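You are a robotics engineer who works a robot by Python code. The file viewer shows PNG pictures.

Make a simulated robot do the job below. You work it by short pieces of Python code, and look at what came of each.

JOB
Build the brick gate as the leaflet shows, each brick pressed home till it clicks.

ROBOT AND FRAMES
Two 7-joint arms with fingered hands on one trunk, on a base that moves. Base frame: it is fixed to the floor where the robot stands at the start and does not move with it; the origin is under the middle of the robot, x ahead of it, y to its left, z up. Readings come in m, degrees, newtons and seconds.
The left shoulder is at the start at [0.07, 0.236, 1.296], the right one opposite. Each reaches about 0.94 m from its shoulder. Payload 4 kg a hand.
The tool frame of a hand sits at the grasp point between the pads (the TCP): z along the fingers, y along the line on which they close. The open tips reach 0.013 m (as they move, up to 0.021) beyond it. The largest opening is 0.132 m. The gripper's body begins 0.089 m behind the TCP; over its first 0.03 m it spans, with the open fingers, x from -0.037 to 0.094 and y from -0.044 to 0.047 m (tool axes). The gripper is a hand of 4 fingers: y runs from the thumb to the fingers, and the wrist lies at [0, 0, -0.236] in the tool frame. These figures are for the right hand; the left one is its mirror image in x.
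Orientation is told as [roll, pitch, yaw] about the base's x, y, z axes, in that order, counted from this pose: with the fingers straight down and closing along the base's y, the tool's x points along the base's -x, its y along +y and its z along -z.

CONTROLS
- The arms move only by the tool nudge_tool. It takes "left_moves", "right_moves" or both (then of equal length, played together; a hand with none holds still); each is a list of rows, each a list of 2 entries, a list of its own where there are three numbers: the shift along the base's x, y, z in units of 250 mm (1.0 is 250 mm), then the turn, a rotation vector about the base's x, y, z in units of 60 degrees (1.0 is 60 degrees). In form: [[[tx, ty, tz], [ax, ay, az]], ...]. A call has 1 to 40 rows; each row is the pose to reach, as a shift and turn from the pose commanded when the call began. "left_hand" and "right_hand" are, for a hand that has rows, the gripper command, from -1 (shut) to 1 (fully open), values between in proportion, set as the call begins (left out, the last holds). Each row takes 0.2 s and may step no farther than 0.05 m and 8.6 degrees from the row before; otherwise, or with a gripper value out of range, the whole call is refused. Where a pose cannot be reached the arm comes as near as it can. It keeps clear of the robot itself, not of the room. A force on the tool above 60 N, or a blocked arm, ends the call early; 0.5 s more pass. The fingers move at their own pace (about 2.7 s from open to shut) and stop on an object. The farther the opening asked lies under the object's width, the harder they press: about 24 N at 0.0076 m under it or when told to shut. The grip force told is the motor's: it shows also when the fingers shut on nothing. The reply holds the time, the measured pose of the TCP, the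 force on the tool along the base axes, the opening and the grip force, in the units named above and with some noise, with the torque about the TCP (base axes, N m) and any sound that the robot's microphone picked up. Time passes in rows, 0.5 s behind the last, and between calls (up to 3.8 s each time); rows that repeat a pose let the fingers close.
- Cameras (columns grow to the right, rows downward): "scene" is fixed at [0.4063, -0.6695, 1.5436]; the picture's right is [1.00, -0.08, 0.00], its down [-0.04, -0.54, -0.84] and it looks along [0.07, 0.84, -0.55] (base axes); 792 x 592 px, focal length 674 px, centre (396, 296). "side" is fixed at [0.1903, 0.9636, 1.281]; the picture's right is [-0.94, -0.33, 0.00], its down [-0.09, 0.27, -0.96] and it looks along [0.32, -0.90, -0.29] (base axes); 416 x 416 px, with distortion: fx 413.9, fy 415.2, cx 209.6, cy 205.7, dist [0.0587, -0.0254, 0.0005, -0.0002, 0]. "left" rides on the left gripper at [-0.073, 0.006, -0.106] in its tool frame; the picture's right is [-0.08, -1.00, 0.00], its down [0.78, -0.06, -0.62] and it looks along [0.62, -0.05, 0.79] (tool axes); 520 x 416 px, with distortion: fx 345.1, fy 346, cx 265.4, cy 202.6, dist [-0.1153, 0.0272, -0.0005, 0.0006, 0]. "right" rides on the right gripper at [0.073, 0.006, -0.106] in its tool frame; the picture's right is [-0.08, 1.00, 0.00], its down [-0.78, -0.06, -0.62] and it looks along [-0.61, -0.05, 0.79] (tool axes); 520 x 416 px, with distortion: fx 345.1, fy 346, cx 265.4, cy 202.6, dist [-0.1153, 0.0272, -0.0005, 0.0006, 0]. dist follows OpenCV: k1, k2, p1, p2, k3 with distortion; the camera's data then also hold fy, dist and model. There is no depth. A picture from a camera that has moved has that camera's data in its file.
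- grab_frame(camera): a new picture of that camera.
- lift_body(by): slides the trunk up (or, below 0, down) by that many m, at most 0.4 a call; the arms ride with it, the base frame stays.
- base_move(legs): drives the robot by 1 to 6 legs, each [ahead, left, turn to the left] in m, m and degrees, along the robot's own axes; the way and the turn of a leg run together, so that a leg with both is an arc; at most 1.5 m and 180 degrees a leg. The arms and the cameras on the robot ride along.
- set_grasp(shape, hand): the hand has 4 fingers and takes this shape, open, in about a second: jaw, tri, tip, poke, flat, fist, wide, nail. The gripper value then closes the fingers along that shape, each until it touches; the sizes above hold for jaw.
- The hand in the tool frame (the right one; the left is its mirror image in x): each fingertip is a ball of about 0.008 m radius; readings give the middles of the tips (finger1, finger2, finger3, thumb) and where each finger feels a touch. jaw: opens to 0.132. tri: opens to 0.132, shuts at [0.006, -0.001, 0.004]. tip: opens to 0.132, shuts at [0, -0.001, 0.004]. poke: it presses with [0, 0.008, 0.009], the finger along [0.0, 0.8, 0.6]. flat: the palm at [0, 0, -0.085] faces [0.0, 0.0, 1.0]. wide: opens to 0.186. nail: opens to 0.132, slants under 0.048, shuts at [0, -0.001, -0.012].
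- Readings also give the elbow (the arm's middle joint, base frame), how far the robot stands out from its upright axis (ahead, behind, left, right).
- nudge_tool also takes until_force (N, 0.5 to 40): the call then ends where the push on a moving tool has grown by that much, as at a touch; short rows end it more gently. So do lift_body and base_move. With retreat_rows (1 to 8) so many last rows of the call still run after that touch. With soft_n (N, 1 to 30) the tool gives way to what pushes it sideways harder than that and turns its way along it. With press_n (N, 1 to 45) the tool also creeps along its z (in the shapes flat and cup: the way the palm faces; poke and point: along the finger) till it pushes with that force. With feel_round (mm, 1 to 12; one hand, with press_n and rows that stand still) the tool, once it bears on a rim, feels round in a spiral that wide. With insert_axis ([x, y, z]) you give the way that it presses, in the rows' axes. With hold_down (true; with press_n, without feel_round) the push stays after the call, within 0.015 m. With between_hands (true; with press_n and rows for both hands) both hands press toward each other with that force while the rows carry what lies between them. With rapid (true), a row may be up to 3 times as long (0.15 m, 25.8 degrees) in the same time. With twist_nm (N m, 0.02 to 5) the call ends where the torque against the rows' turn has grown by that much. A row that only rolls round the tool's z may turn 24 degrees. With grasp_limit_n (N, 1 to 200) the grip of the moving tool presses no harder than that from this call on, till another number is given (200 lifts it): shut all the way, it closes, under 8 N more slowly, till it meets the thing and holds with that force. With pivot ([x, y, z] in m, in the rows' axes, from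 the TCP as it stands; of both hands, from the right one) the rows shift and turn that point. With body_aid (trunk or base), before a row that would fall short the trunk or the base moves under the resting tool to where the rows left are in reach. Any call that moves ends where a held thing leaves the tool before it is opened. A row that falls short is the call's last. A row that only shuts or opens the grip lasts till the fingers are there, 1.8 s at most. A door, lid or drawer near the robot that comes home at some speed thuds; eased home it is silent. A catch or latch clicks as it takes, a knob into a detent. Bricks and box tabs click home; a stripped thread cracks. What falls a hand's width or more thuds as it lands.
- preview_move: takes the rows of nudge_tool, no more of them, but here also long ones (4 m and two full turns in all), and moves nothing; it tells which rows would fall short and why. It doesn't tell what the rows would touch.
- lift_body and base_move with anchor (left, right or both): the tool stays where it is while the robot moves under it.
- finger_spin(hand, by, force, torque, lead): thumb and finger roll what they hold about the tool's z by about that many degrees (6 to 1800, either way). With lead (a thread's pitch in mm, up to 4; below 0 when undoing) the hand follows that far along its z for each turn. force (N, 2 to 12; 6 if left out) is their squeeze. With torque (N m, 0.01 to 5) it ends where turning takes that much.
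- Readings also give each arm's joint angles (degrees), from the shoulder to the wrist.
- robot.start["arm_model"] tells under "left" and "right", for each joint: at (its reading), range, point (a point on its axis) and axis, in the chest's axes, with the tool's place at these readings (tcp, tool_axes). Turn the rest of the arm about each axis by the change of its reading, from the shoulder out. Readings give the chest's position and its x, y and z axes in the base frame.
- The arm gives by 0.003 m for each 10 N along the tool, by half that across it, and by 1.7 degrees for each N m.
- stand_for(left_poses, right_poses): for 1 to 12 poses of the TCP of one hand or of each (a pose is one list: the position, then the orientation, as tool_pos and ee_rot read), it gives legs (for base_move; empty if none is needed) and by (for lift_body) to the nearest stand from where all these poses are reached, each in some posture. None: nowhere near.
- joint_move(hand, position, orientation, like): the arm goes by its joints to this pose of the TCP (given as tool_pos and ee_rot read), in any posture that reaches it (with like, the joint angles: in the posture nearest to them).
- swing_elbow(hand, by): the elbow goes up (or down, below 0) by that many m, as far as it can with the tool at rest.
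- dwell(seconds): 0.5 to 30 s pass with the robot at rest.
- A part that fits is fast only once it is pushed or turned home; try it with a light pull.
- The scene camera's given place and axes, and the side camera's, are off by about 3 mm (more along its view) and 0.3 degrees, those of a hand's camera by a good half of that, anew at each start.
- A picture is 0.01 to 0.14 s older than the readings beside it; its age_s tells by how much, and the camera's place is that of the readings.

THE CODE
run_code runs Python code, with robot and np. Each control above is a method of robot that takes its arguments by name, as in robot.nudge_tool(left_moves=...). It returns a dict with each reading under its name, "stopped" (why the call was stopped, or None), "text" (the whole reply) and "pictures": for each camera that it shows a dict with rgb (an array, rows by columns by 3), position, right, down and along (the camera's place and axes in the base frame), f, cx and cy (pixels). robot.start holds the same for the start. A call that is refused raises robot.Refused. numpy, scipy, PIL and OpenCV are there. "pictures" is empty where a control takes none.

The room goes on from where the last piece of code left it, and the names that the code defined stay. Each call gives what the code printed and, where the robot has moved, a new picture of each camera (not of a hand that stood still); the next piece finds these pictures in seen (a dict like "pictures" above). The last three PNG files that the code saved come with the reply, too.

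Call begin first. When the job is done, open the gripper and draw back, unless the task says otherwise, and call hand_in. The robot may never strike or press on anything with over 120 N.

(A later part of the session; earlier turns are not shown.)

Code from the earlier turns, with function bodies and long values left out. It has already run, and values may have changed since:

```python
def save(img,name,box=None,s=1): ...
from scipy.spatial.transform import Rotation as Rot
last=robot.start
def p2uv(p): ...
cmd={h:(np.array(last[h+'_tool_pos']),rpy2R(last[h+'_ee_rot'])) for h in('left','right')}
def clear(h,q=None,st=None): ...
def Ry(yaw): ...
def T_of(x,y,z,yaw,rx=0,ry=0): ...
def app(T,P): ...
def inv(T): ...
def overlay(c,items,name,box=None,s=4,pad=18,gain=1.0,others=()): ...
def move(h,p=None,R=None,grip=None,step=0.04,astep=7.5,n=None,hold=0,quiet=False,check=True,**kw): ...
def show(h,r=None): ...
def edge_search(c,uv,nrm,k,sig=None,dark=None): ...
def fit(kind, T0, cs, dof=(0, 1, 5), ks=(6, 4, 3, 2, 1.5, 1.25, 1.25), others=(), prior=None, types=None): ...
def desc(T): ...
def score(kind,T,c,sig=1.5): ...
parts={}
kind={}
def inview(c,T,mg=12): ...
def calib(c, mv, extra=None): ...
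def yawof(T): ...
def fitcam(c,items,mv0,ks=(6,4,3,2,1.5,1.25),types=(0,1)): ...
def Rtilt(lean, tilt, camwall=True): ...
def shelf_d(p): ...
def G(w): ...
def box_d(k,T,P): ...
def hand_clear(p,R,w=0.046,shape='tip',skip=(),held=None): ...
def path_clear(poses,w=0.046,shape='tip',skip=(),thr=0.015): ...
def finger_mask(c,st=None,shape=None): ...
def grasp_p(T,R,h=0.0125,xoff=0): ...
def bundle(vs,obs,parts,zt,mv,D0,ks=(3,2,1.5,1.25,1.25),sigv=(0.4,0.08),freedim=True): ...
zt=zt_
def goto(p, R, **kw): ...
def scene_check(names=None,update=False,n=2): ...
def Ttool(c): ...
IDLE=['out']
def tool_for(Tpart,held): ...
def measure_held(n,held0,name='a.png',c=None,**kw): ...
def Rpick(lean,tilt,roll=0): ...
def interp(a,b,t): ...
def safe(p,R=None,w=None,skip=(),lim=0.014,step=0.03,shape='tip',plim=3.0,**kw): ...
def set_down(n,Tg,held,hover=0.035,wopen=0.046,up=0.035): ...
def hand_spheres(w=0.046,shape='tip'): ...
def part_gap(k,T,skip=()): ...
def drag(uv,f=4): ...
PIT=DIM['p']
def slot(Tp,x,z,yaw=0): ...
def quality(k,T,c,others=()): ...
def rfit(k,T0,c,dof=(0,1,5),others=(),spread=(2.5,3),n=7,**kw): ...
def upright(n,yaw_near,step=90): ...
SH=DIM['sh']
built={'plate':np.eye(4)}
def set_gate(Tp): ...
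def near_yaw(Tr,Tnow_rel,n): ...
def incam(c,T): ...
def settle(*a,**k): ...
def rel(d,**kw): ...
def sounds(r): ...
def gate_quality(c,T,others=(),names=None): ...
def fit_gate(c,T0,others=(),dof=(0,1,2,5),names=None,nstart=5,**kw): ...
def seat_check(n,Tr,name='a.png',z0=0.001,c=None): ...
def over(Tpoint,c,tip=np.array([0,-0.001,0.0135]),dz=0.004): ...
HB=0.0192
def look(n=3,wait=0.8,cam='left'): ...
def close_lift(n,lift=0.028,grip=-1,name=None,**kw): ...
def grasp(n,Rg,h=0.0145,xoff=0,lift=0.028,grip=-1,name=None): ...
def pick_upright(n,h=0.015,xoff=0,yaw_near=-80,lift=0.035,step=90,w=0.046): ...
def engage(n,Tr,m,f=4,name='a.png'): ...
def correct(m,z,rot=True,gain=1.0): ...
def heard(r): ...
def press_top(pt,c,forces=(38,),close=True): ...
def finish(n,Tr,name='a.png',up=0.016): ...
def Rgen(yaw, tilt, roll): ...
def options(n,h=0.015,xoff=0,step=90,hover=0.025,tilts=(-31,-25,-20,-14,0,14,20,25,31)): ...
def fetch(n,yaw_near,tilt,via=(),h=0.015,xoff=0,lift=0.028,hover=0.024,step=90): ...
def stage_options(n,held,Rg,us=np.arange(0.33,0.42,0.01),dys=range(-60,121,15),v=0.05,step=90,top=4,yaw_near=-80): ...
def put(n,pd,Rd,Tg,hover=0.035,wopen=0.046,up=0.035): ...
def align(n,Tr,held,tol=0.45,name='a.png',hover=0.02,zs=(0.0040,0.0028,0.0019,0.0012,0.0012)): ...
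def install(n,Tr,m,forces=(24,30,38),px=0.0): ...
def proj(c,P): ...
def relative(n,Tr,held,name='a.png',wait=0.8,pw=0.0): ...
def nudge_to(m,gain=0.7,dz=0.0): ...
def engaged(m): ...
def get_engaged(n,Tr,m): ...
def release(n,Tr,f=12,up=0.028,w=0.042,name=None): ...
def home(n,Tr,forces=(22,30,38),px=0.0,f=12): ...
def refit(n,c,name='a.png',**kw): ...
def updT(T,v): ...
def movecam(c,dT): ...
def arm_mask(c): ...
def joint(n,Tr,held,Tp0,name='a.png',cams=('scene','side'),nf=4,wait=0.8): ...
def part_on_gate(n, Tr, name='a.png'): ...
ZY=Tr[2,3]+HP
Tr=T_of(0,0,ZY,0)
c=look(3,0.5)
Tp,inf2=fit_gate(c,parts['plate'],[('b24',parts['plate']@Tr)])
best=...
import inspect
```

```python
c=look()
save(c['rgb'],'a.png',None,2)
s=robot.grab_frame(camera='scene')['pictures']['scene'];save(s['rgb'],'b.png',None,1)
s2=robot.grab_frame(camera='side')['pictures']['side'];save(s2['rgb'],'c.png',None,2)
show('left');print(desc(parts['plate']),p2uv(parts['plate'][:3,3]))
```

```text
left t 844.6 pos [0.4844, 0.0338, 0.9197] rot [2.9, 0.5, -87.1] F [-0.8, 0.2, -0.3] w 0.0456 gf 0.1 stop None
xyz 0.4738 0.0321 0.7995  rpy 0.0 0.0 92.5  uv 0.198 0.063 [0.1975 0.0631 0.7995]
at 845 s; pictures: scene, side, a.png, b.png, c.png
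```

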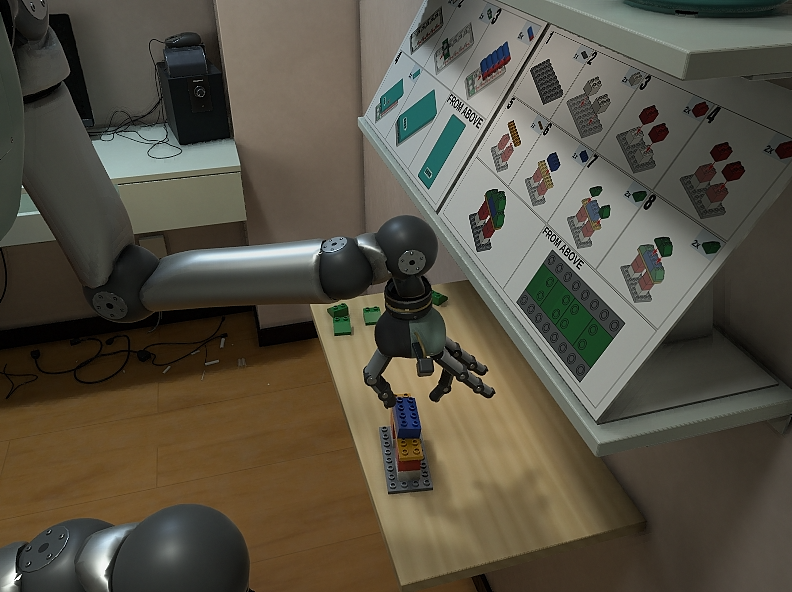

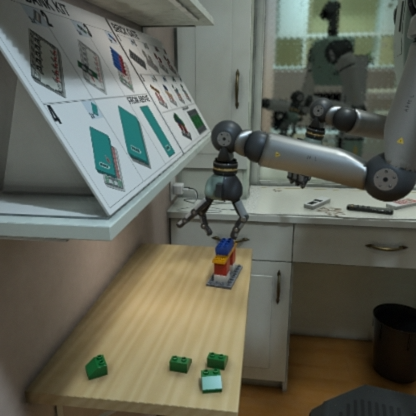

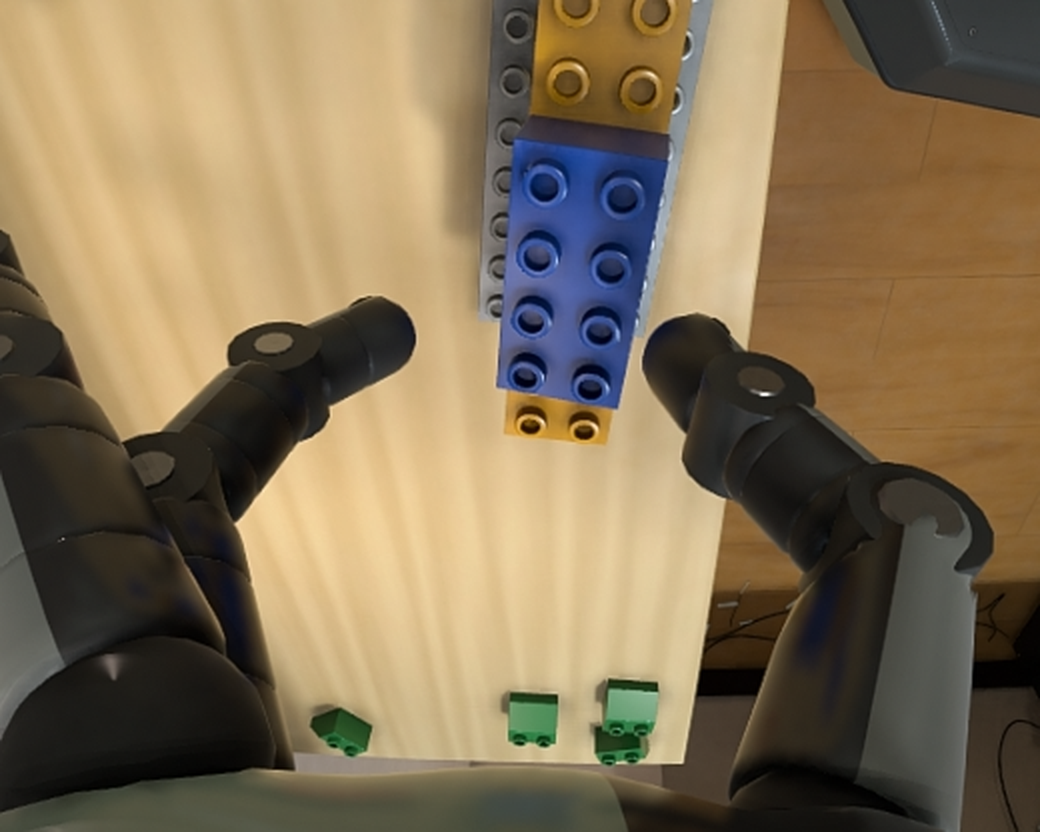

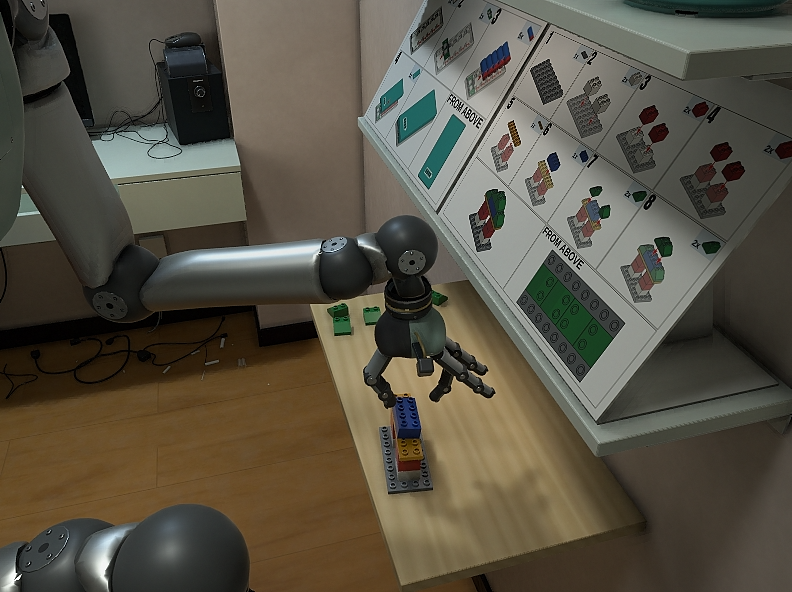

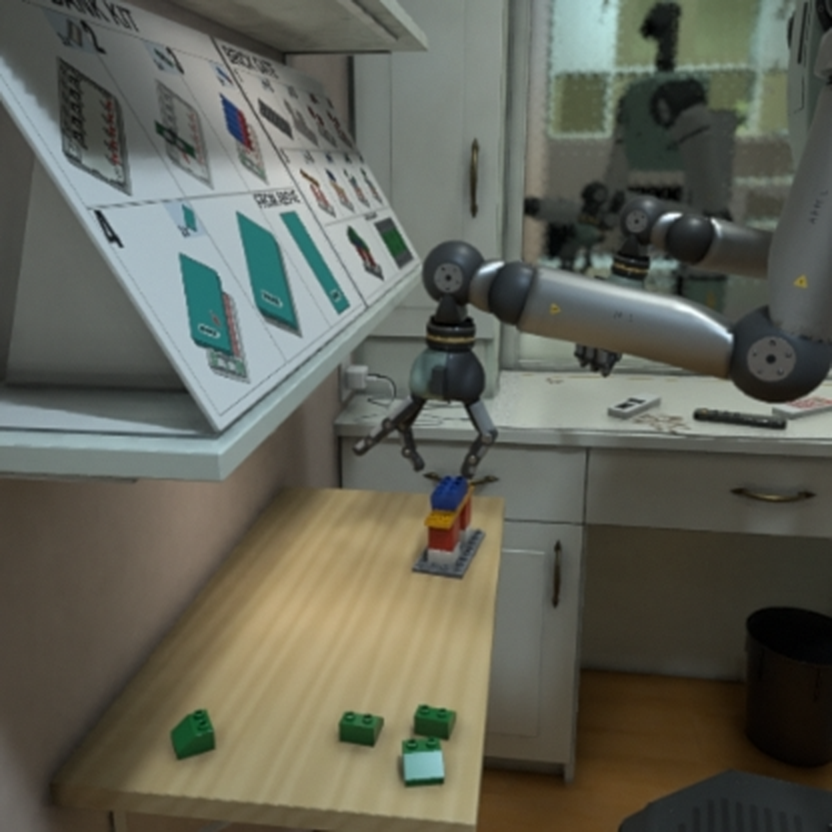

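```python
Tr=T_of(0,0,ZY,0)
def roll_fit(n,Tr,c,starts=(-8,-4,0,4,8),name='a.png',axis=0):
    Tp,inf2=fit_gate(c,parts['plate'],[(kind[n],parts['plate']@Tr)] if n not in built else [],names=[k for k in built if k!=n])
    oth=[(kind[k],Tp@built[k]) for k in built if k!=n];best=None
    for a in starts:
        for dz in ((0,0.0015,0.003) if a==0 else (abs(np.sin(np.radians(a)))*0.016,)):
            T0=Tp@Tr;T0[2,3]+=dz;T0[:3,:3]=Rot.from_rotvec(np.radians(a)*Tp[:3,axis]).as_matrix()@T0[:3,:3]
            T,inf=fit(kind[n],T0,[c],dof=range(6),ks=(3,2,1.5,1.25,1.25),others=oth);q=quality(kind[n],T,c,oth)
            if best is None or q>best[0]: best=(q,T,inf)
    T=best[1]
    print(n,'off mm',(Tp[:3,:3].T@(T[:3,3]-(Tp@Tr)[:3,3])*1000).round(2),'deg',np.degrees(Rot.from_matrix(Tp[:3,:3].T@T[:3,:3]@(Tp@Tr)[:3,:3].T@Tp[:3,:3]).as_rotvec()).round(1),best[2],'gate',desc(Tp),inf2)
    if name: overlay(c,[(kind[n],T)]+oth,name,s=None,pad=25)
    Tp2=Tp.copy();Tp2[2,3]=zt;set_gate(Tp2)
    return T,Tp
Tp=parts['plate'];yaw=yawof(Tp)-180
top=app(Tp@Tr,np.array([0,0,HB+SH]))
Rl=Ry(yaw)
p=top+Tp[:3,1]*0.007+[0,0,0.026]
print(p,cmd['left'][0],Tp[:3,1])
move('left',p,Rl,step=0.004,astep=1.5,check=False,until_force=4)
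c=look();T,Tp=roll_fit('blue',Tr,c)
```

```text
[0.4668 0.0318 0.9184] [0.484  0.0338 0.9206] [-0.9991 -0.0435  0.    ]
left t 846.1 pos [0.465, 0.0323, 0.9152] rot [0.1, 0.1, -87.6] F [-0.7, 0.0, 0.1] w 0.0456 gf 0.1 stop None
   err mm [-1.8  0.5 -3.2] deg [ 0.1 -0.1 -0.1] q [5.0, 3.3, -11.1, 99.8, 16.4, -104.6, -3.7] {'j6': 0.037, 'j5': 0.101, 'fore': 0.124, 'body': 0.03, 'cam': 0.098}
blue off mm [ 0.33 -0.11  1.62] deg [ 7.6 -0.1 -0.2] {'n': 615, 'med': 0.12, 'inl': 0.9} gate xyz 0.4728 0.0320 0.7997  rpy 0.0 0.0 92.7  uv 0.198 0.062 {'n': 715, 'med': 0.19, 'inl': 0.81}
at 847 s; pictures: scene, left, side, a.png
```

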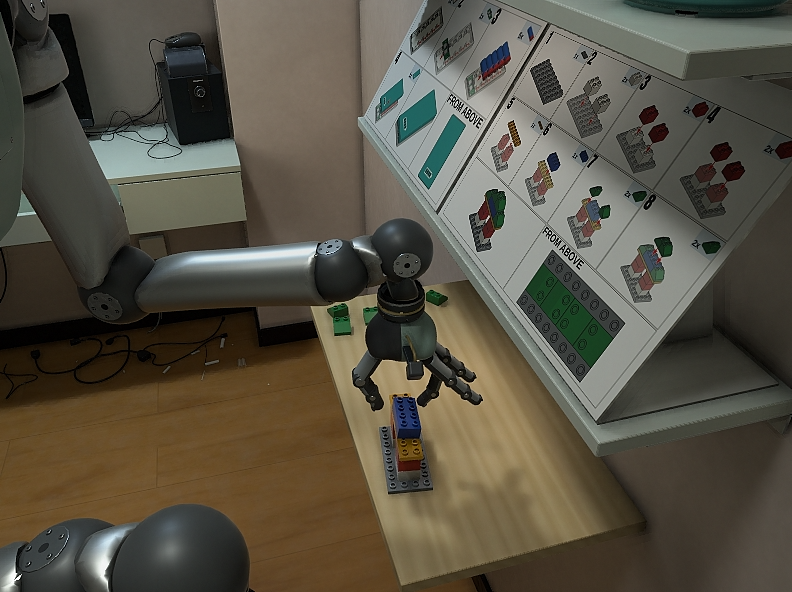

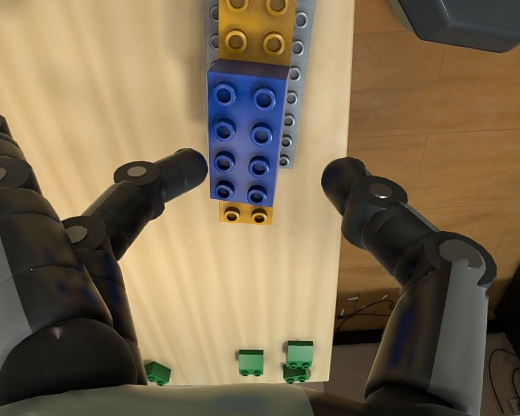

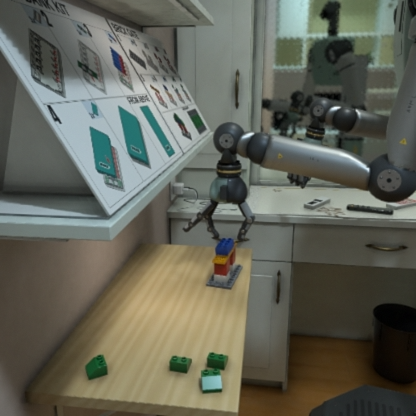

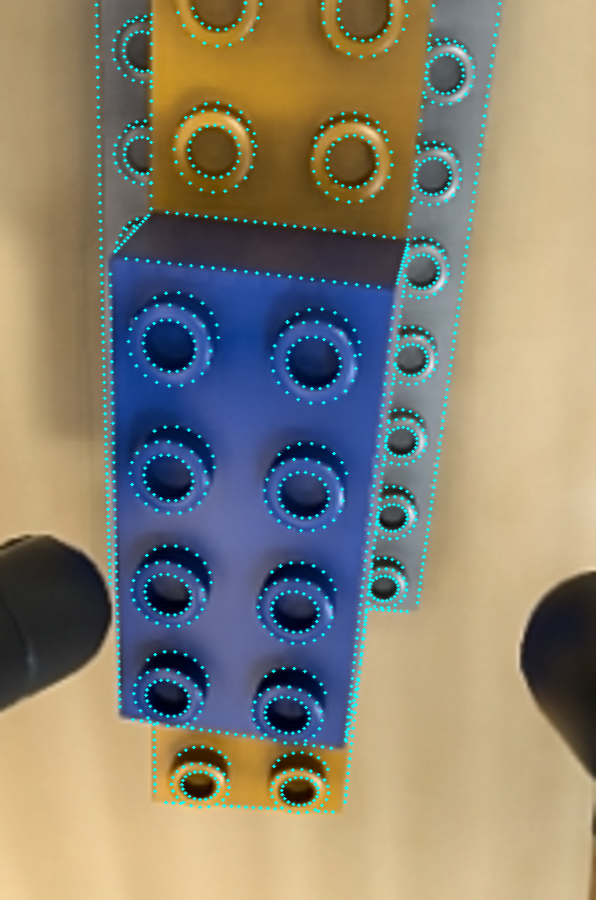

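```python
row=app(T,np.array([0,0.008,HB+SH]));print(row)
rel([0,0,0.003],quiet=True)
move('left',grip=-1,hold=8,quiet=True);print(last['left_fingertips'])
c=look()
tipmid=cmd['left'][0]+cmd['left'][1]@np.array([0,-0.001,0.0135])
rel(row+[0,0,0.004]-tipmid,step=0.004,quiet=True,until_force=3)
r=rel([0,0,-0.012],step=0.001,until_force=3);print(r['text'])
c=look();save(c['rgb'],'a.png',(130,30,400,300),3)
```

```text
[0.4681 0.0321 0.8951]
[[-0.0237, 0.0847, 0.0013], [-0.0002, 0.0041, 0.0052], [0.0236, 0.0876, -0.0012], [-0.0004, -0.007, 0.0031]]
left t 855.6 pos [0.4686, 0.0318, 0.9071] rot [0.1, 0.1, -87.6] F [-0.3, 0.0, 0.0] w 0.0 gf 23.3 stop stopped in row 10 (left hand): the force on the tool changed by as much as was asked; the commanded pose now lies on the row's line, as far along as the tool got
   >> ["stopped in row 10 (left hand): the force on the tool changed by as much as was asked; the commanded pose now lies on the row's line, as far along as the tool got"]
   err mm [-0.5 -0.3  6.5] deg [ 0.  0. -0.] q [5.2, 2.9, -10.9, 98.2, 16.3, -103.2, -3.9] {'j6': 0.033, 'j5': 0.099, 'fore': 0.122, 'body': 0.027, 'cam': 0.101}
time_s: 855.6
left_tool_pos: [0.4686, 0.0318, 0.9071]
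left_ee_rot: [0.1, 0.1, -87.6]
left_force: [-0.3, 0.0, 0.0]
left_wrist_torque: [0.03, 0.0, 0.0]
left_gripper_width: 0.0
left_gripper_force: 23.3
left_shape: tip
left_fingertips: [[-0.0231, 0.0895, -0.0014], [-0.0002, 0.0041, 0.0052], [0.0232, 0.0908, -0.0026], [-0.0004, -0.007, 0.0031]]
left_joint angles: [5.2, 2.9, -10.9, 98.2, 16.3, -103.2, -3.9]
left_elbow: [0.1126, 0.0735, 1.0944]
right_tool_pos: [0.3472, -0.4144, 0.9605]
right_ee_rot: [6.1, -10.3, -30.3]
right_force: [0.3, -0.3, -0.1]
right_wrist_torque: [0.03, -0.04, -0.02]
right_gripper_width: 0.0203
right_gripper_force: 0.0
right_shape: jaw
right_fingertips: [[0.0238, 0.0178, 0.0052], [0.0006, 0.0175, 0.0052], [-0.0231, 0.0179, 0.0051], [0.0001, -0.0191, 0.0027]]
right_joint angles: [-22.7, 11.6, -10.6, 132.4, 28.6, -97.0, -72.4]
right_elbow: [-0.0391, -0.4792, 1.1129]
left joints allow a turn about the tool's z of: [160.0, -210.0]
trunk travel left (down, up): [-0.918, 0.022]
robot x, y, heading: [-0.0106, -0.1763, 1.2]
stands out: [0.587, 0.288, 0.304, 0.363]
chest position: [-0.01, -0.1784, 1.4376]
chest axes: [[0.9998, 0.0189, -0.0017], [-0.0189, 0.9998, 0.0002], [0.0017, -0.0002, 1.0]]
stopped in row 10 (left hand): the force on the tool changed by as much as was asked; the commanded pose now lies on the row's line, as far along as the tool got
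at 856 s; pictures: scene, left, side, a.png
```

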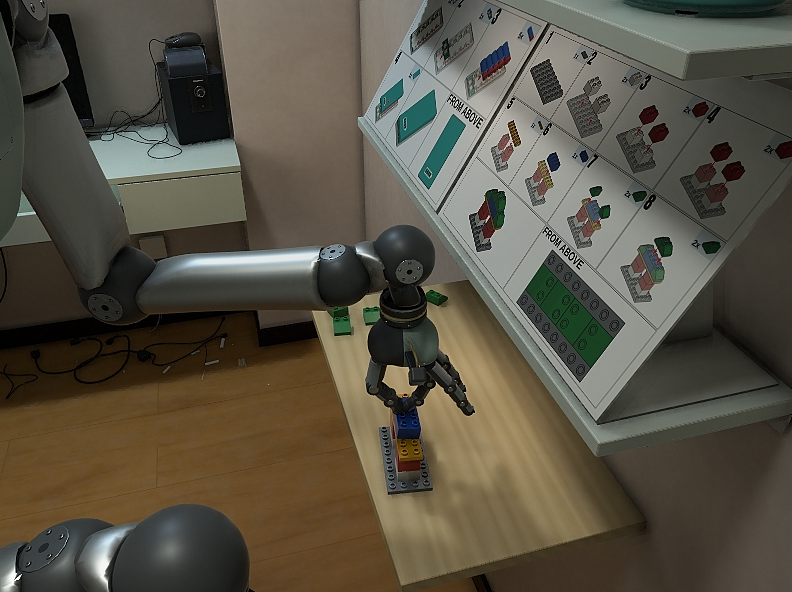

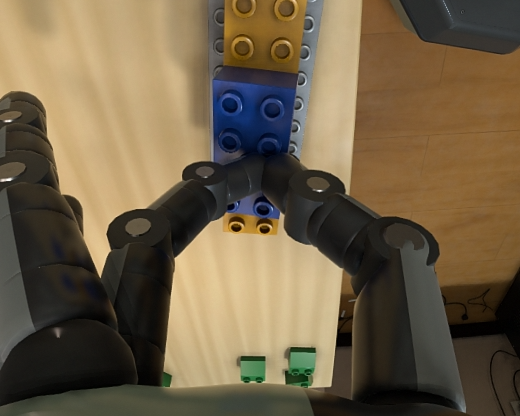

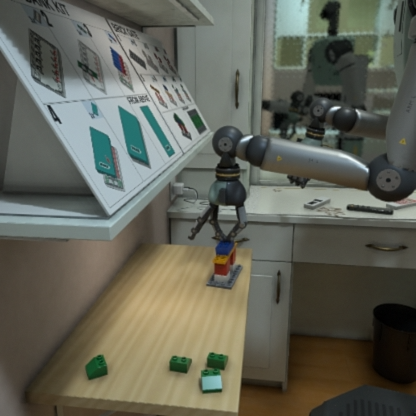

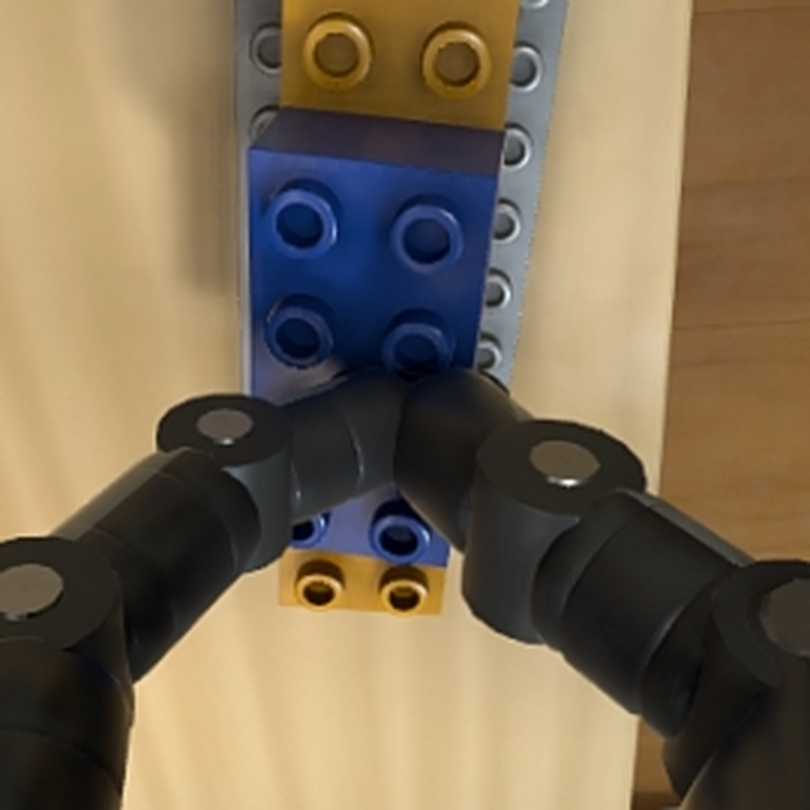

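```python
d=np.array([0,0,-0.016])+Tp[:3,1]*0.003
r=rel(d,step=0.0007,until_force=20);print(heard(r),r['left_fingertips'],r.get('left_touch'),r['left_wrist_torque'])
c=look();save(c['rgb'],'a.png',(130,30,400,300),3);print(last['left_mean force'])
```

```text
left t 860.8 pos [0.4693, 0.0318, 0.9038] rot [0.2, 0.1, -87.6] F [0.9, -0.6, 3.6] w 0.0 gf 14.8 stop stopped in row 20 (left hand): the force on the tool changed by as much as was asked; the commanded pose now lies on the row's line, as far along as the tool got
   >> ["stopped in row 20 (left hand): the force on the tool changed by as much as was asked; the commanded pose now lies on the row's line, as far along as the tool got"]
   err mm [ 3.8  0.6 11.7] deg [-0.  -0.1  0. ] q [5.1, 2.7, -10.8, 97.7, 16.2, -102.6, -4.0] {'j6': 0.034, 'j5': 0.1, 'fore': 0.123, 'body': 0.029, 'cam': 0.103}
[] [[-0.0225, 0.0882, -0.0015], [0.0002, 0.0041, 0.0052], [0.0235, 0.087, -0.0011], [-0.0004, -0.007, 0.0031]] None [0.04, -0.04, 0.03]
[-0.4, -0.26, 3.9]
at 862 s; pictures: scene, left, side, a.png
```

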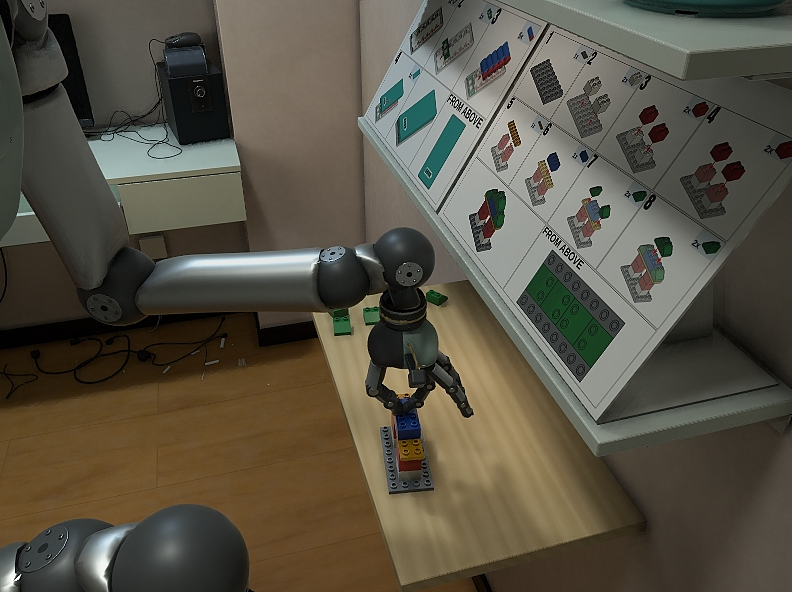

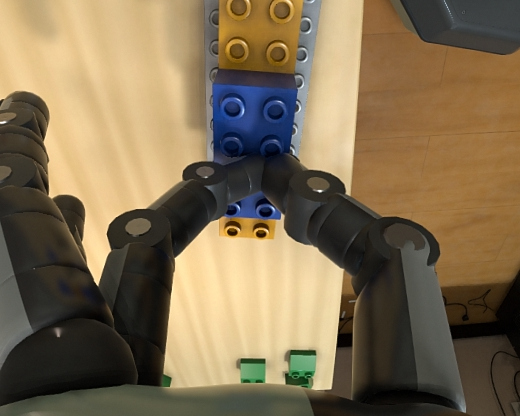

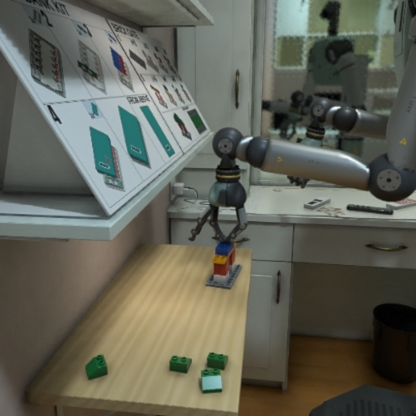

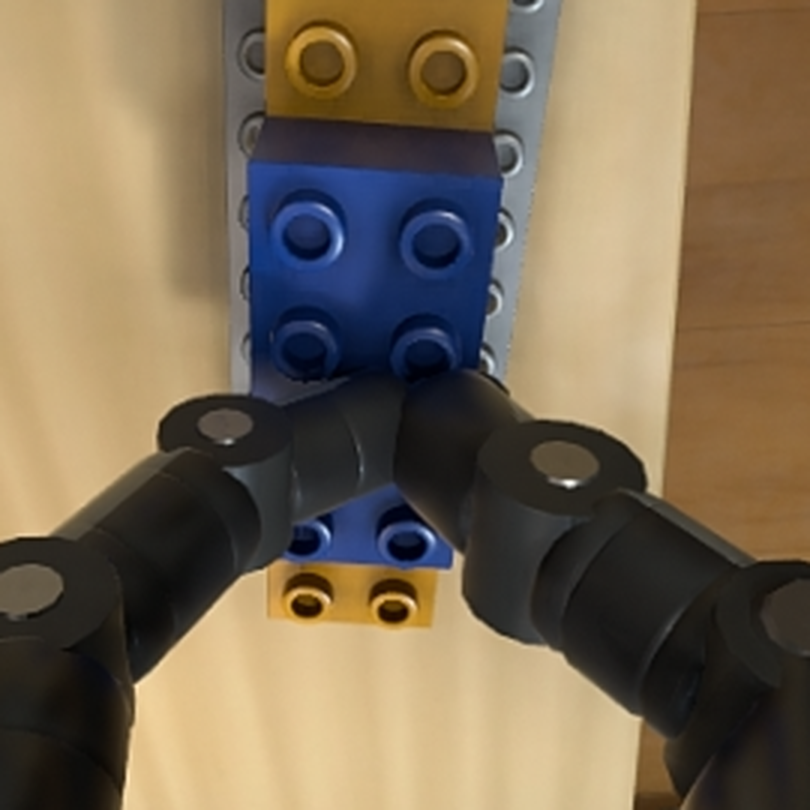

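```python
Tp0=parts['plate'].copy();Tp0[:3,3]-=Tp0[:3,1]*0.002;set_gate(Tp0)
T,Tp=roll_fit('blue',Tr,c,starts=(-3,0,3))
tipf=cmd['left'][0]+cmd['left'][1]@np.array([0,0.0041,0.0052]);print('finger in blue',(inv(T)@np.r_[tipf,1])[:3]*1000)
tipt=cmd['left'][0]+cmd['left'][1]@np.array([0,-0.007,0.0031]);print('thumb in blue',(inv(T)@np.r_[tipt,1])[:3]*1000)
```

```text
blue off mm [ 0.39 -0.23 -0.06] deg [-0.7 -0.5 -0. ] {'n': 354, 'med': 0.13, 'inl': 0.94} gate xyz 0.4758 0.0324 0.7993  rpy 0.0 0.0 92.4  uv 0.197 0.065 {'n': 667, 'med': 0.16, 'inl': 0.85}
finger in blue [-0.1516  1.6491 30.238 ]
thumb in blue [-0.1214 12.7276 32.4486]
at 862 s; pictures: a.png
```

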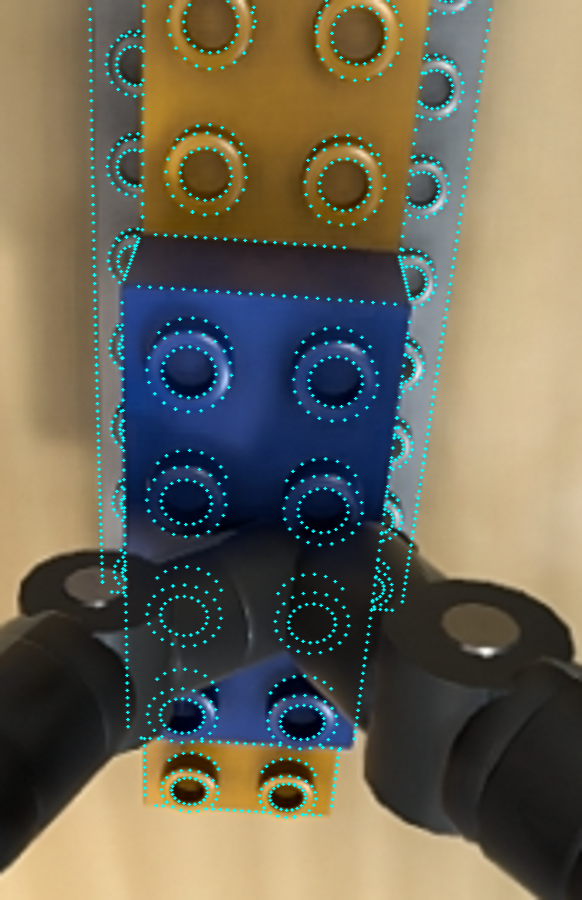

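```python
d=np.array([0,0,-0.022])+Tp[:3,1]*0.004
r=rel(d,step=0.0007,until_force=26);print(heard(r),r['left_fingertips'],r.get('left_touch'),r['left_wrist_torque'])
c=look();T,Tp=roll_fit('blue',Tr,c,starts=(-3,0,3));print(last['left_mean force'])
tipf=cmd['left'][0]+cmd['left'][1]@np.array([0,0.0041,0.0052]);print('finger in blue',(inv(T)@np.r_[tipf,1])[:3]*1000)
```

```text
left t 866.1 pos [0.4696, 0.0321, 0.9038] rot [0.3, 0.1, -87.6] F [1.6, 0.1, 4.3] w 0.0 gf 9.2 stop stopped in row 20 (left hand): the force on the tool changed by as much as was asked; the commanded pose now lies on the row's line, as far along as the tool got
   >> ["stopped in row 20 (left hand): the force on the tool changed by as much as was asked; the commanded pose now lies on the row's line, as far along as the tool got"]
   err mm [ 3.7  0.1 21.7] deg [ 0.1 -0.1  0.1] q [5.1, 2.8, -10.8, 97.8, 16.1, -102.5, -3.8] {'j6': 0.034, 'j5': 0.1, 'fore': 0.123, 'body': 0.028, 'cam': 0.103}
[] [[-0.0231, 0.0898, -0.003], [0.0004, 0.0044, 0.0051], [0.0231, 0.0897, -0.003], [-0.0004, -0.0076, 0.0029]] None [-0.01, -0.03, -0.01]
blue off mm [ 0.38 -0.25 -0.2 ] deg [-0.8 -0.1  0. ] {'n': 354, 'med': 0.13, 'inl': 0.92} gate xyz 0.4744 0.0313 0.7991  rpy 0.0 0.0 92.5  uv 0.197 0.064 {'n': 654, 'med': 0.18, 'inl': 0.85}
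[0.49, -0.27, 4.33]
finger in blue [-0.2165  2.3054 30.3079]
at 867 s; pictures: scene, side, a.png
```

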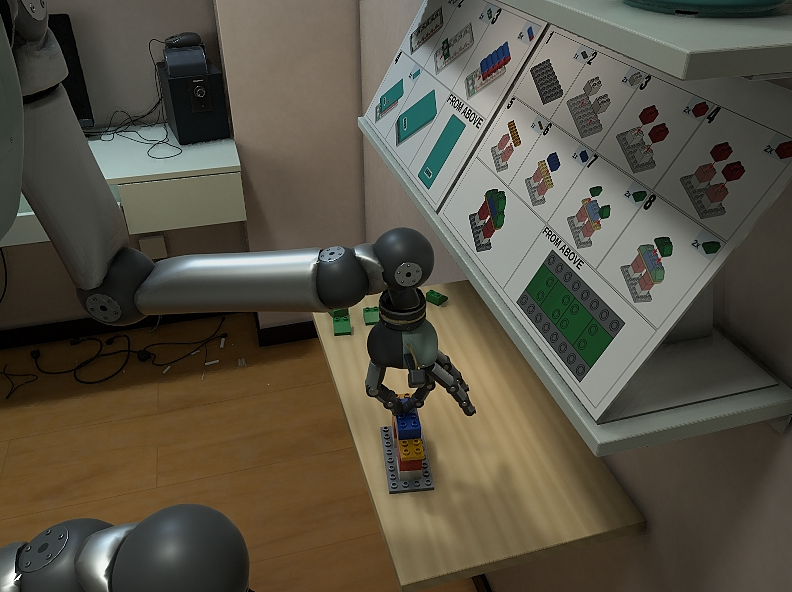

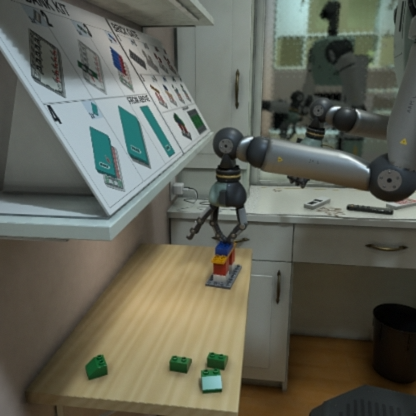

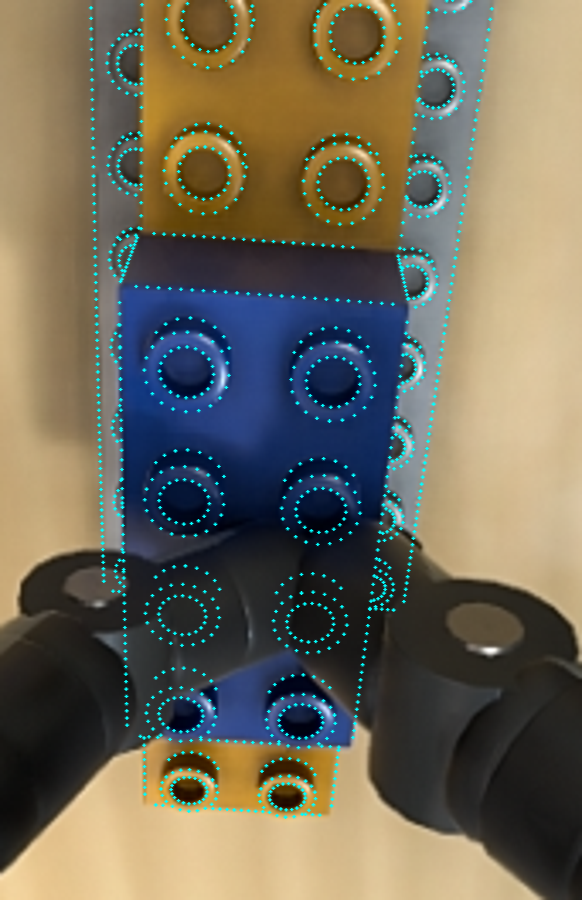

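```python
SOUNDS=[]
def do(name,**kw):
    global last
    r=getattr(robot,name)(**kw)
    if 'time_s' in r and 'left_tool_pos' in r: last=r
    for l in r.get('text','').split('\n'):
        if 'heard' in l or 'click' in l or 'thud' in l: SOUNDS.append((r.get('time_s'),name,l));print('   SOUND',SOUNDS[-1])
    return r
d=np.array([0,0,-0.027])+Tp[:3,1]*0.005
r=rel(d,step=0.0008,until_force=35);print(heard(r),r['left_fingertips'],r.get('left_touch'),r['left_wrist_torque'])
c=look();T,Tp=roll_fit('blue',Tr,c,starts=(-3,0,3));print(last['left_mean force'])
tipf=cmd['left'][0]+cmd['left'][1]@np.array([0,0.0041,0.0052]);print('finger in blue',(inv(T)@np.r_[tipf,1])[:3]*1000)
```

```text
SOUND (872.6, 'nudge_tool', 'heard: click')
left t 872.6 pos [0.4698, 0.0321, 0.9045] rot [1.0, -0.1, -87.5] F [-0.3, -0.6, 6.2] w 0.0 gf 8.2 stop stopped in row 26 (left hand): the force on the tool changed by as much as was asked; the commanded pose now lies on the row's line, as far along as the tool got
   >> ['heard: click', "stopped in row 26 (left hand): the force on the tool changed by as much as was asked; the commanded pose now lies on the row's line, as far along as the tool got"]
   err mm [ 7.   1.2 27.6] deg [-0.1 -0.7  0.1] q [4.7, 2.5, -10.3, 98.1, 16.0, -101.7, -4.1] {'j6': 0.035, 'j5': 0.101, 'fore': 0.125, 'body': 0.029, 'cam': 0.103}
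['heard: click'] [[-0.0228, 0.0956, -0.0056], [0.0004, 0.0044, 0.0051], [0.0234, 0.096, -0.0066], [0.0001, -0.0083, 0.0029]] None [0.01, 0.04, 0.0]
blue off mm [ 0.33 -0.17 -0.36] deg [-0.7 -0.3  0.1] {'n': 344, 'med': 0.14, 'inl': 0.91} gate xyz 0.4764 0.0320 0.8005  rpy 0.0 0.0 92.2  uv 0.197 0.066 {'n': 645, 'med': 0.16, 'inl': 0.85}
[-0.53, -0.05, 7.91]
finger in blue [-0.0846  2.1101 30.1128]
at 873 s; pictures: scene, side, a.png
```

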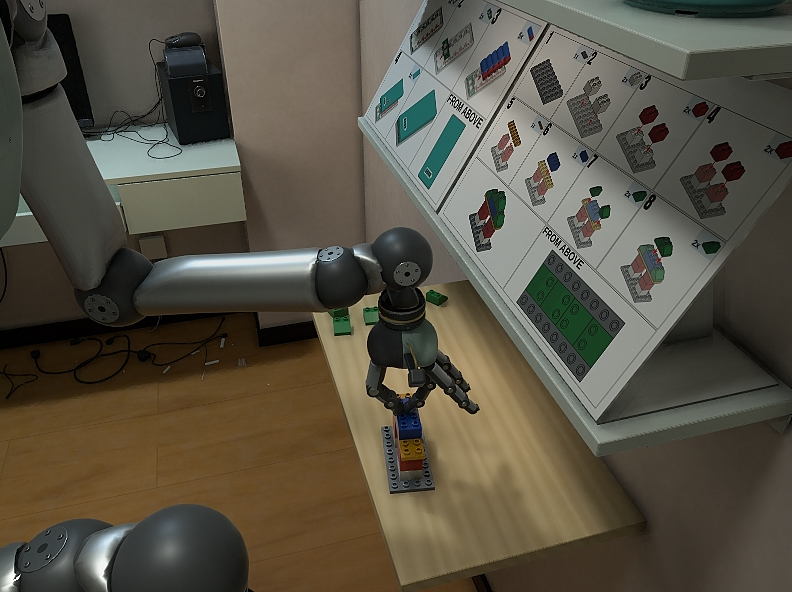

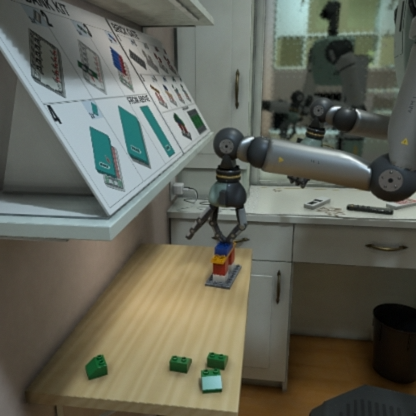

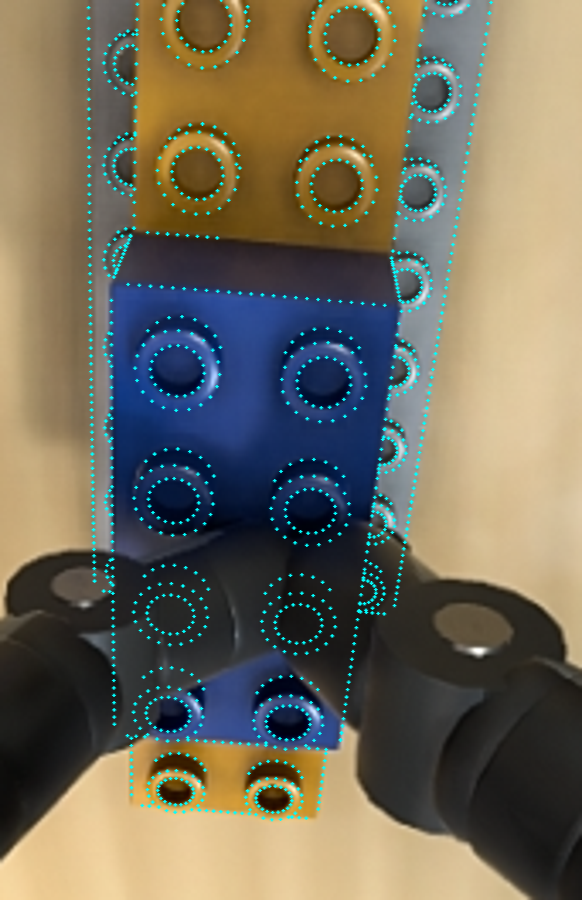

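```python
rel([0,0,0.016],step=0.004,quiet=True)
move('left',R=Ry(yawof(Tp)-180),grip=G(0.046),hold=6,quiet=True,check=False)
c=look();T,Tp=roll_fit('blue',Tr,c,starts=(-3,0,3))
built['blue']=Tr.copy();set_gate(parts['plate']);print(list(built),list(parts))
TG={'gR1':T_of(-3*PIT,0,ZY,180),'gL1':T_of(3*PIT,0,ZY,0),'gR2':T_of(-PIT,0,ZY+HB,180),'gL2':T_of(PIT,0,ZY+HB,0)}
for dv in (0,0.01):
  for k,T_ in TG.items():
    Tq=parts['plate'].copy();Tq[:3,3]+=Tq[:3,1]*dv
    R=Ry(yawof(Tq)-180);p=grasp_p(Tq@T_,R,h=0.0135,xoff=-0.005)
    IDLE[0]='in';print(dv,k,[{a:round(b*1000) for a,b in hand_clear(p+[0,0,dz],R).items() if a in('shelf',)} for dz in (0,0.02,0.045)])
```

```text
blue off mm [ 0.23 -0.36 -0.1 ] deg [-0.6 -0.1 -0.1] {'n': 562, 'med': 0.15, 'inl': 0.88} gate xyz 0.4751 0.0313 0.8008  rpy 0.0 0.0 92.1  uv 0.197 0.064 {'n': 758, 'med': 0.19, 'inl': 0.82}
['plate', 'w1', 'w2', 'r3', 'r2', 'r4', 'r1', 'yel', 'blue'] ['plate', 'g2', 'g3', 'g4', 'g1', 'w1', 'w2', 'r3', 'r2', 'r4', 'r1', 'yel', 'blue']
0 gR1 [{'shelf': 31}, {'shelf': 31}, {'shelf': 38}]
0 gL1 [{'shelf': 17}, {'shelf': 18}, {'shelf': 24}]
0 gR2 [{'shelf': 26}, {'shelf': 32}, {'shelf': 33}]
0 gL2 [{'shelf': 23}, {'shelf': 29}, {'shelf': 29}]
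0.01 gR1 [{'shelf': 41}, {'shelf': 41}, {'shelf': 48}]
0.01 gL1 [{'shelf': 27}, {'shelf': 28}, {'shelf': 34}]
0.01 gR2 [{'shelf': 36}, {'shelf': 41}, {'shelf': 42}]
0.01 gL2 [{'shelf': 33}, {'shelf': 38}, {'shelf': 39}]
at 878 s; pictures: scene, left, side, a.png
```

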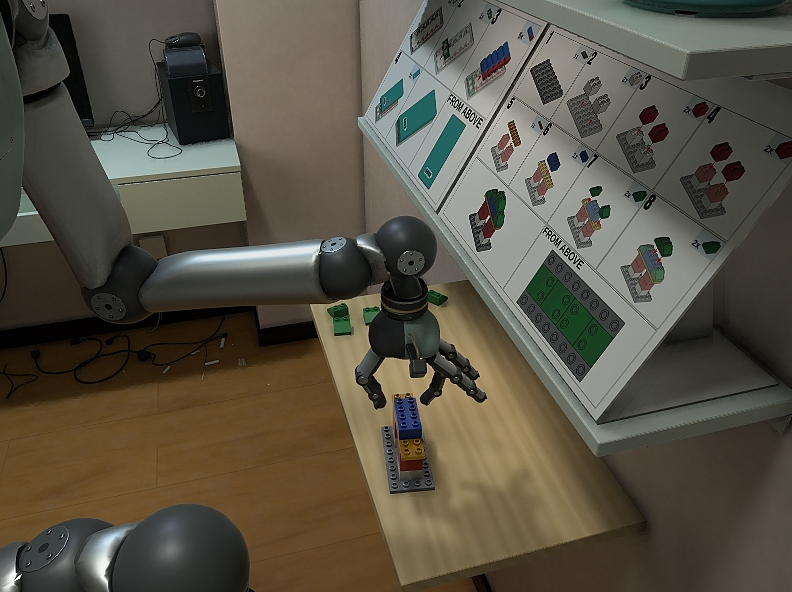

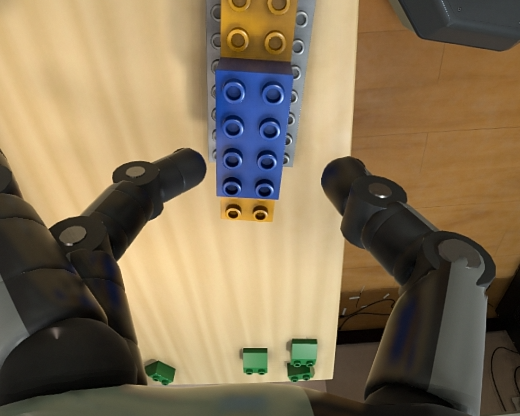

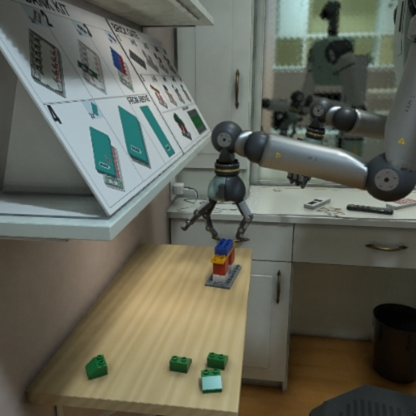

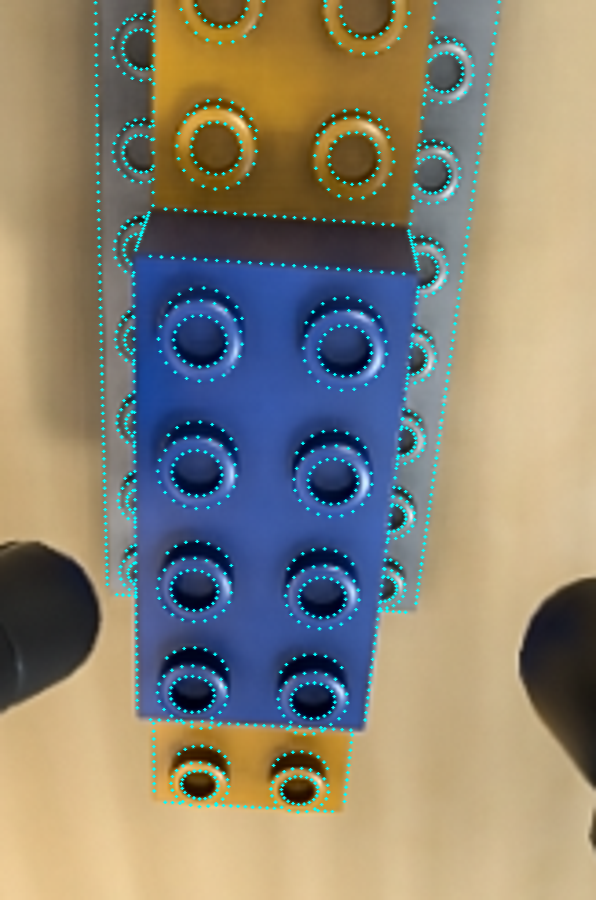

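```python
Tp=parts['plate'];R=Ry(yawof(Tp)-180);pg=grasp_p(parts['blue'],R,h=0.011)
print(pg-cmd['left'][0]);IDLE[0]='in'
print(path_clear([cmd['left'],(pg,R)],w=0.046,skip=('blue',)))
move('left',np.r_[pg[:2],cmd['left'][0][2]],R,quiet=True,check=False)
r=move('left',pg,R,step=0.003,until_force=4,check=False)
c=look();Tq,inf=fit_gate(c,parts['plate']);print(desc(Tq),inf,'pinch in blue',((inv(Tq@built['blue'])@np.r_[cmd['left'][0]+cmd['left'][1]@np.array([0,-0.0017,0.004]),1])[:3]*1000).round(1))
```

```text
[ 0.0053 -0.0007 -0.0358]
{'yel': 7.4}
left t 880.9 pos [0.4749, 0.0316, 0.881] rot [-0.3, 0.0, -87.9] F [0.0, 0.4, 0.8] w 0.0453 gf 0.0 stop None
   err mm [ 0.8  0.3 -3. ] deg [-0.   0.3 -0. ] q [5.8, 1.5, -9.5, 93.1, 15.3, -99.0, -4.8] {'j6': 0.024, 'j5': 0.092, 'fore': 0.116, 'body': 0.027, 'cam': 0.116}
xyz 0.4761 0.0327 0.8006  rpy 0.0 0.0 92.2  uv 0.198 0.065 {'n': 1206, 'med': 0.17, 'inl': 0.85} pinch in blue [-0.1  2.8  8.5]
at 882 s; pictures: scene, left, side
```

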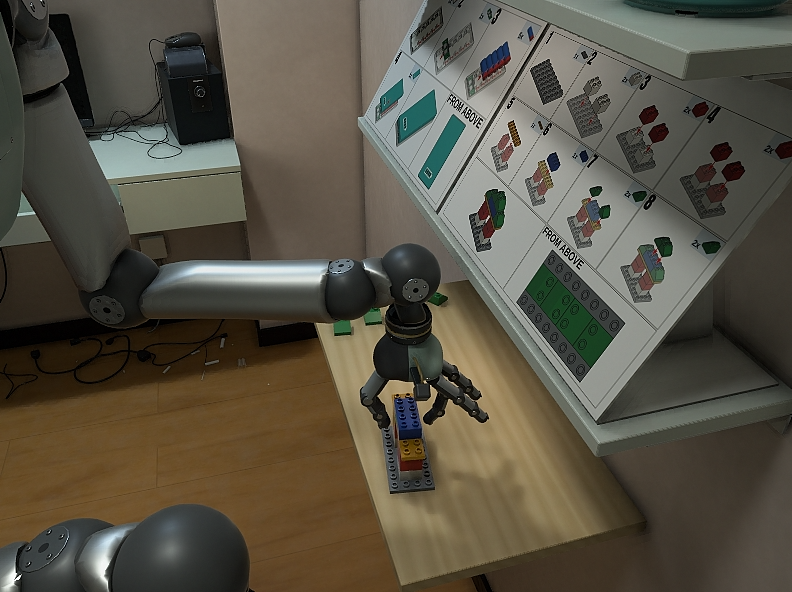

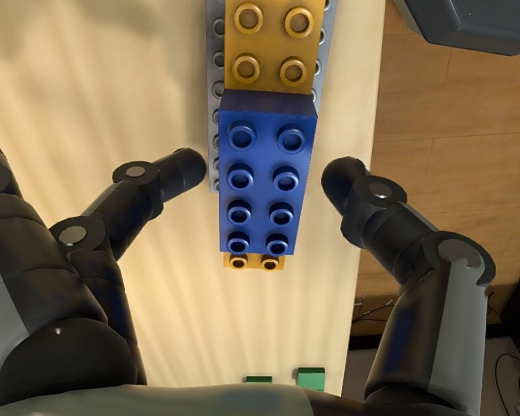

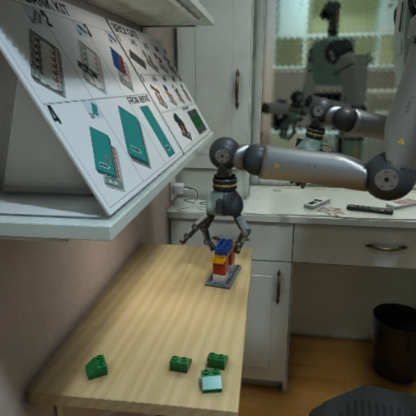

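```python
rel([0,0,0.002],quiet=True)
r=move('left',grip=-1,hold=6,quiet=True);print(r['left_gripper_width'],r['left_gripper_force'],r['left_force'],r.get('left_touch'))
c=look();print('F',last['left_mean force']);Tq0,inf=fit_gate(c,Tq,dof=range(6));h0=inv(Ttool(c))@Tq0;print(desc(Tq0),inf)
r=rel([0,0,0.006],step=0.001,quiet=True,until_force=6);print(r['stopped'])
c=look();print('F',last['left_mean force']);Tq1,inf=fit_gate(c,Ttool(c)@h0,dof=range(6));h1=inv(Ttool(c))@Tq1;print(desc(Tq1),inf,((h1-h0)[:3,3]*1000).round(2))
overlay(c,[(kind[k],Tq1@built[k]) for k in built],'a.png',s=None,pad=25)
s=look(3,0,'scene');overlay(s,[(kind[k],Tq1@built[k]) for k in built],'b.png',s=None,pad=25);
```

```text
0.0268 24.1 [0.6, 0.2, 0.9] [None, [0.0002, 0.0174, 0.0053], None, [-0.0002, -0.0151, 0.0029]]
F [0.04, -0.14, 0.27]
xyz 0.4763 0.0318 0.8008  rpy 0.0 0.1 92.1  uv 0.197 0.065 {'n': 991, 'med': 0.17, 'inl': 0.88}
None
F [-0.16, 0.42, -0.81]
xyz 0.4739 0.0315 0.8060  rpy 1.0 0.2 92.1  uv 0.197 0.063 {'n': 1041, 'med': 0.19, 'inl': 0.78} [-0.03 -1.45  0.04]
at 888 s; pictures: scene, left, side, a.png, b.png
```

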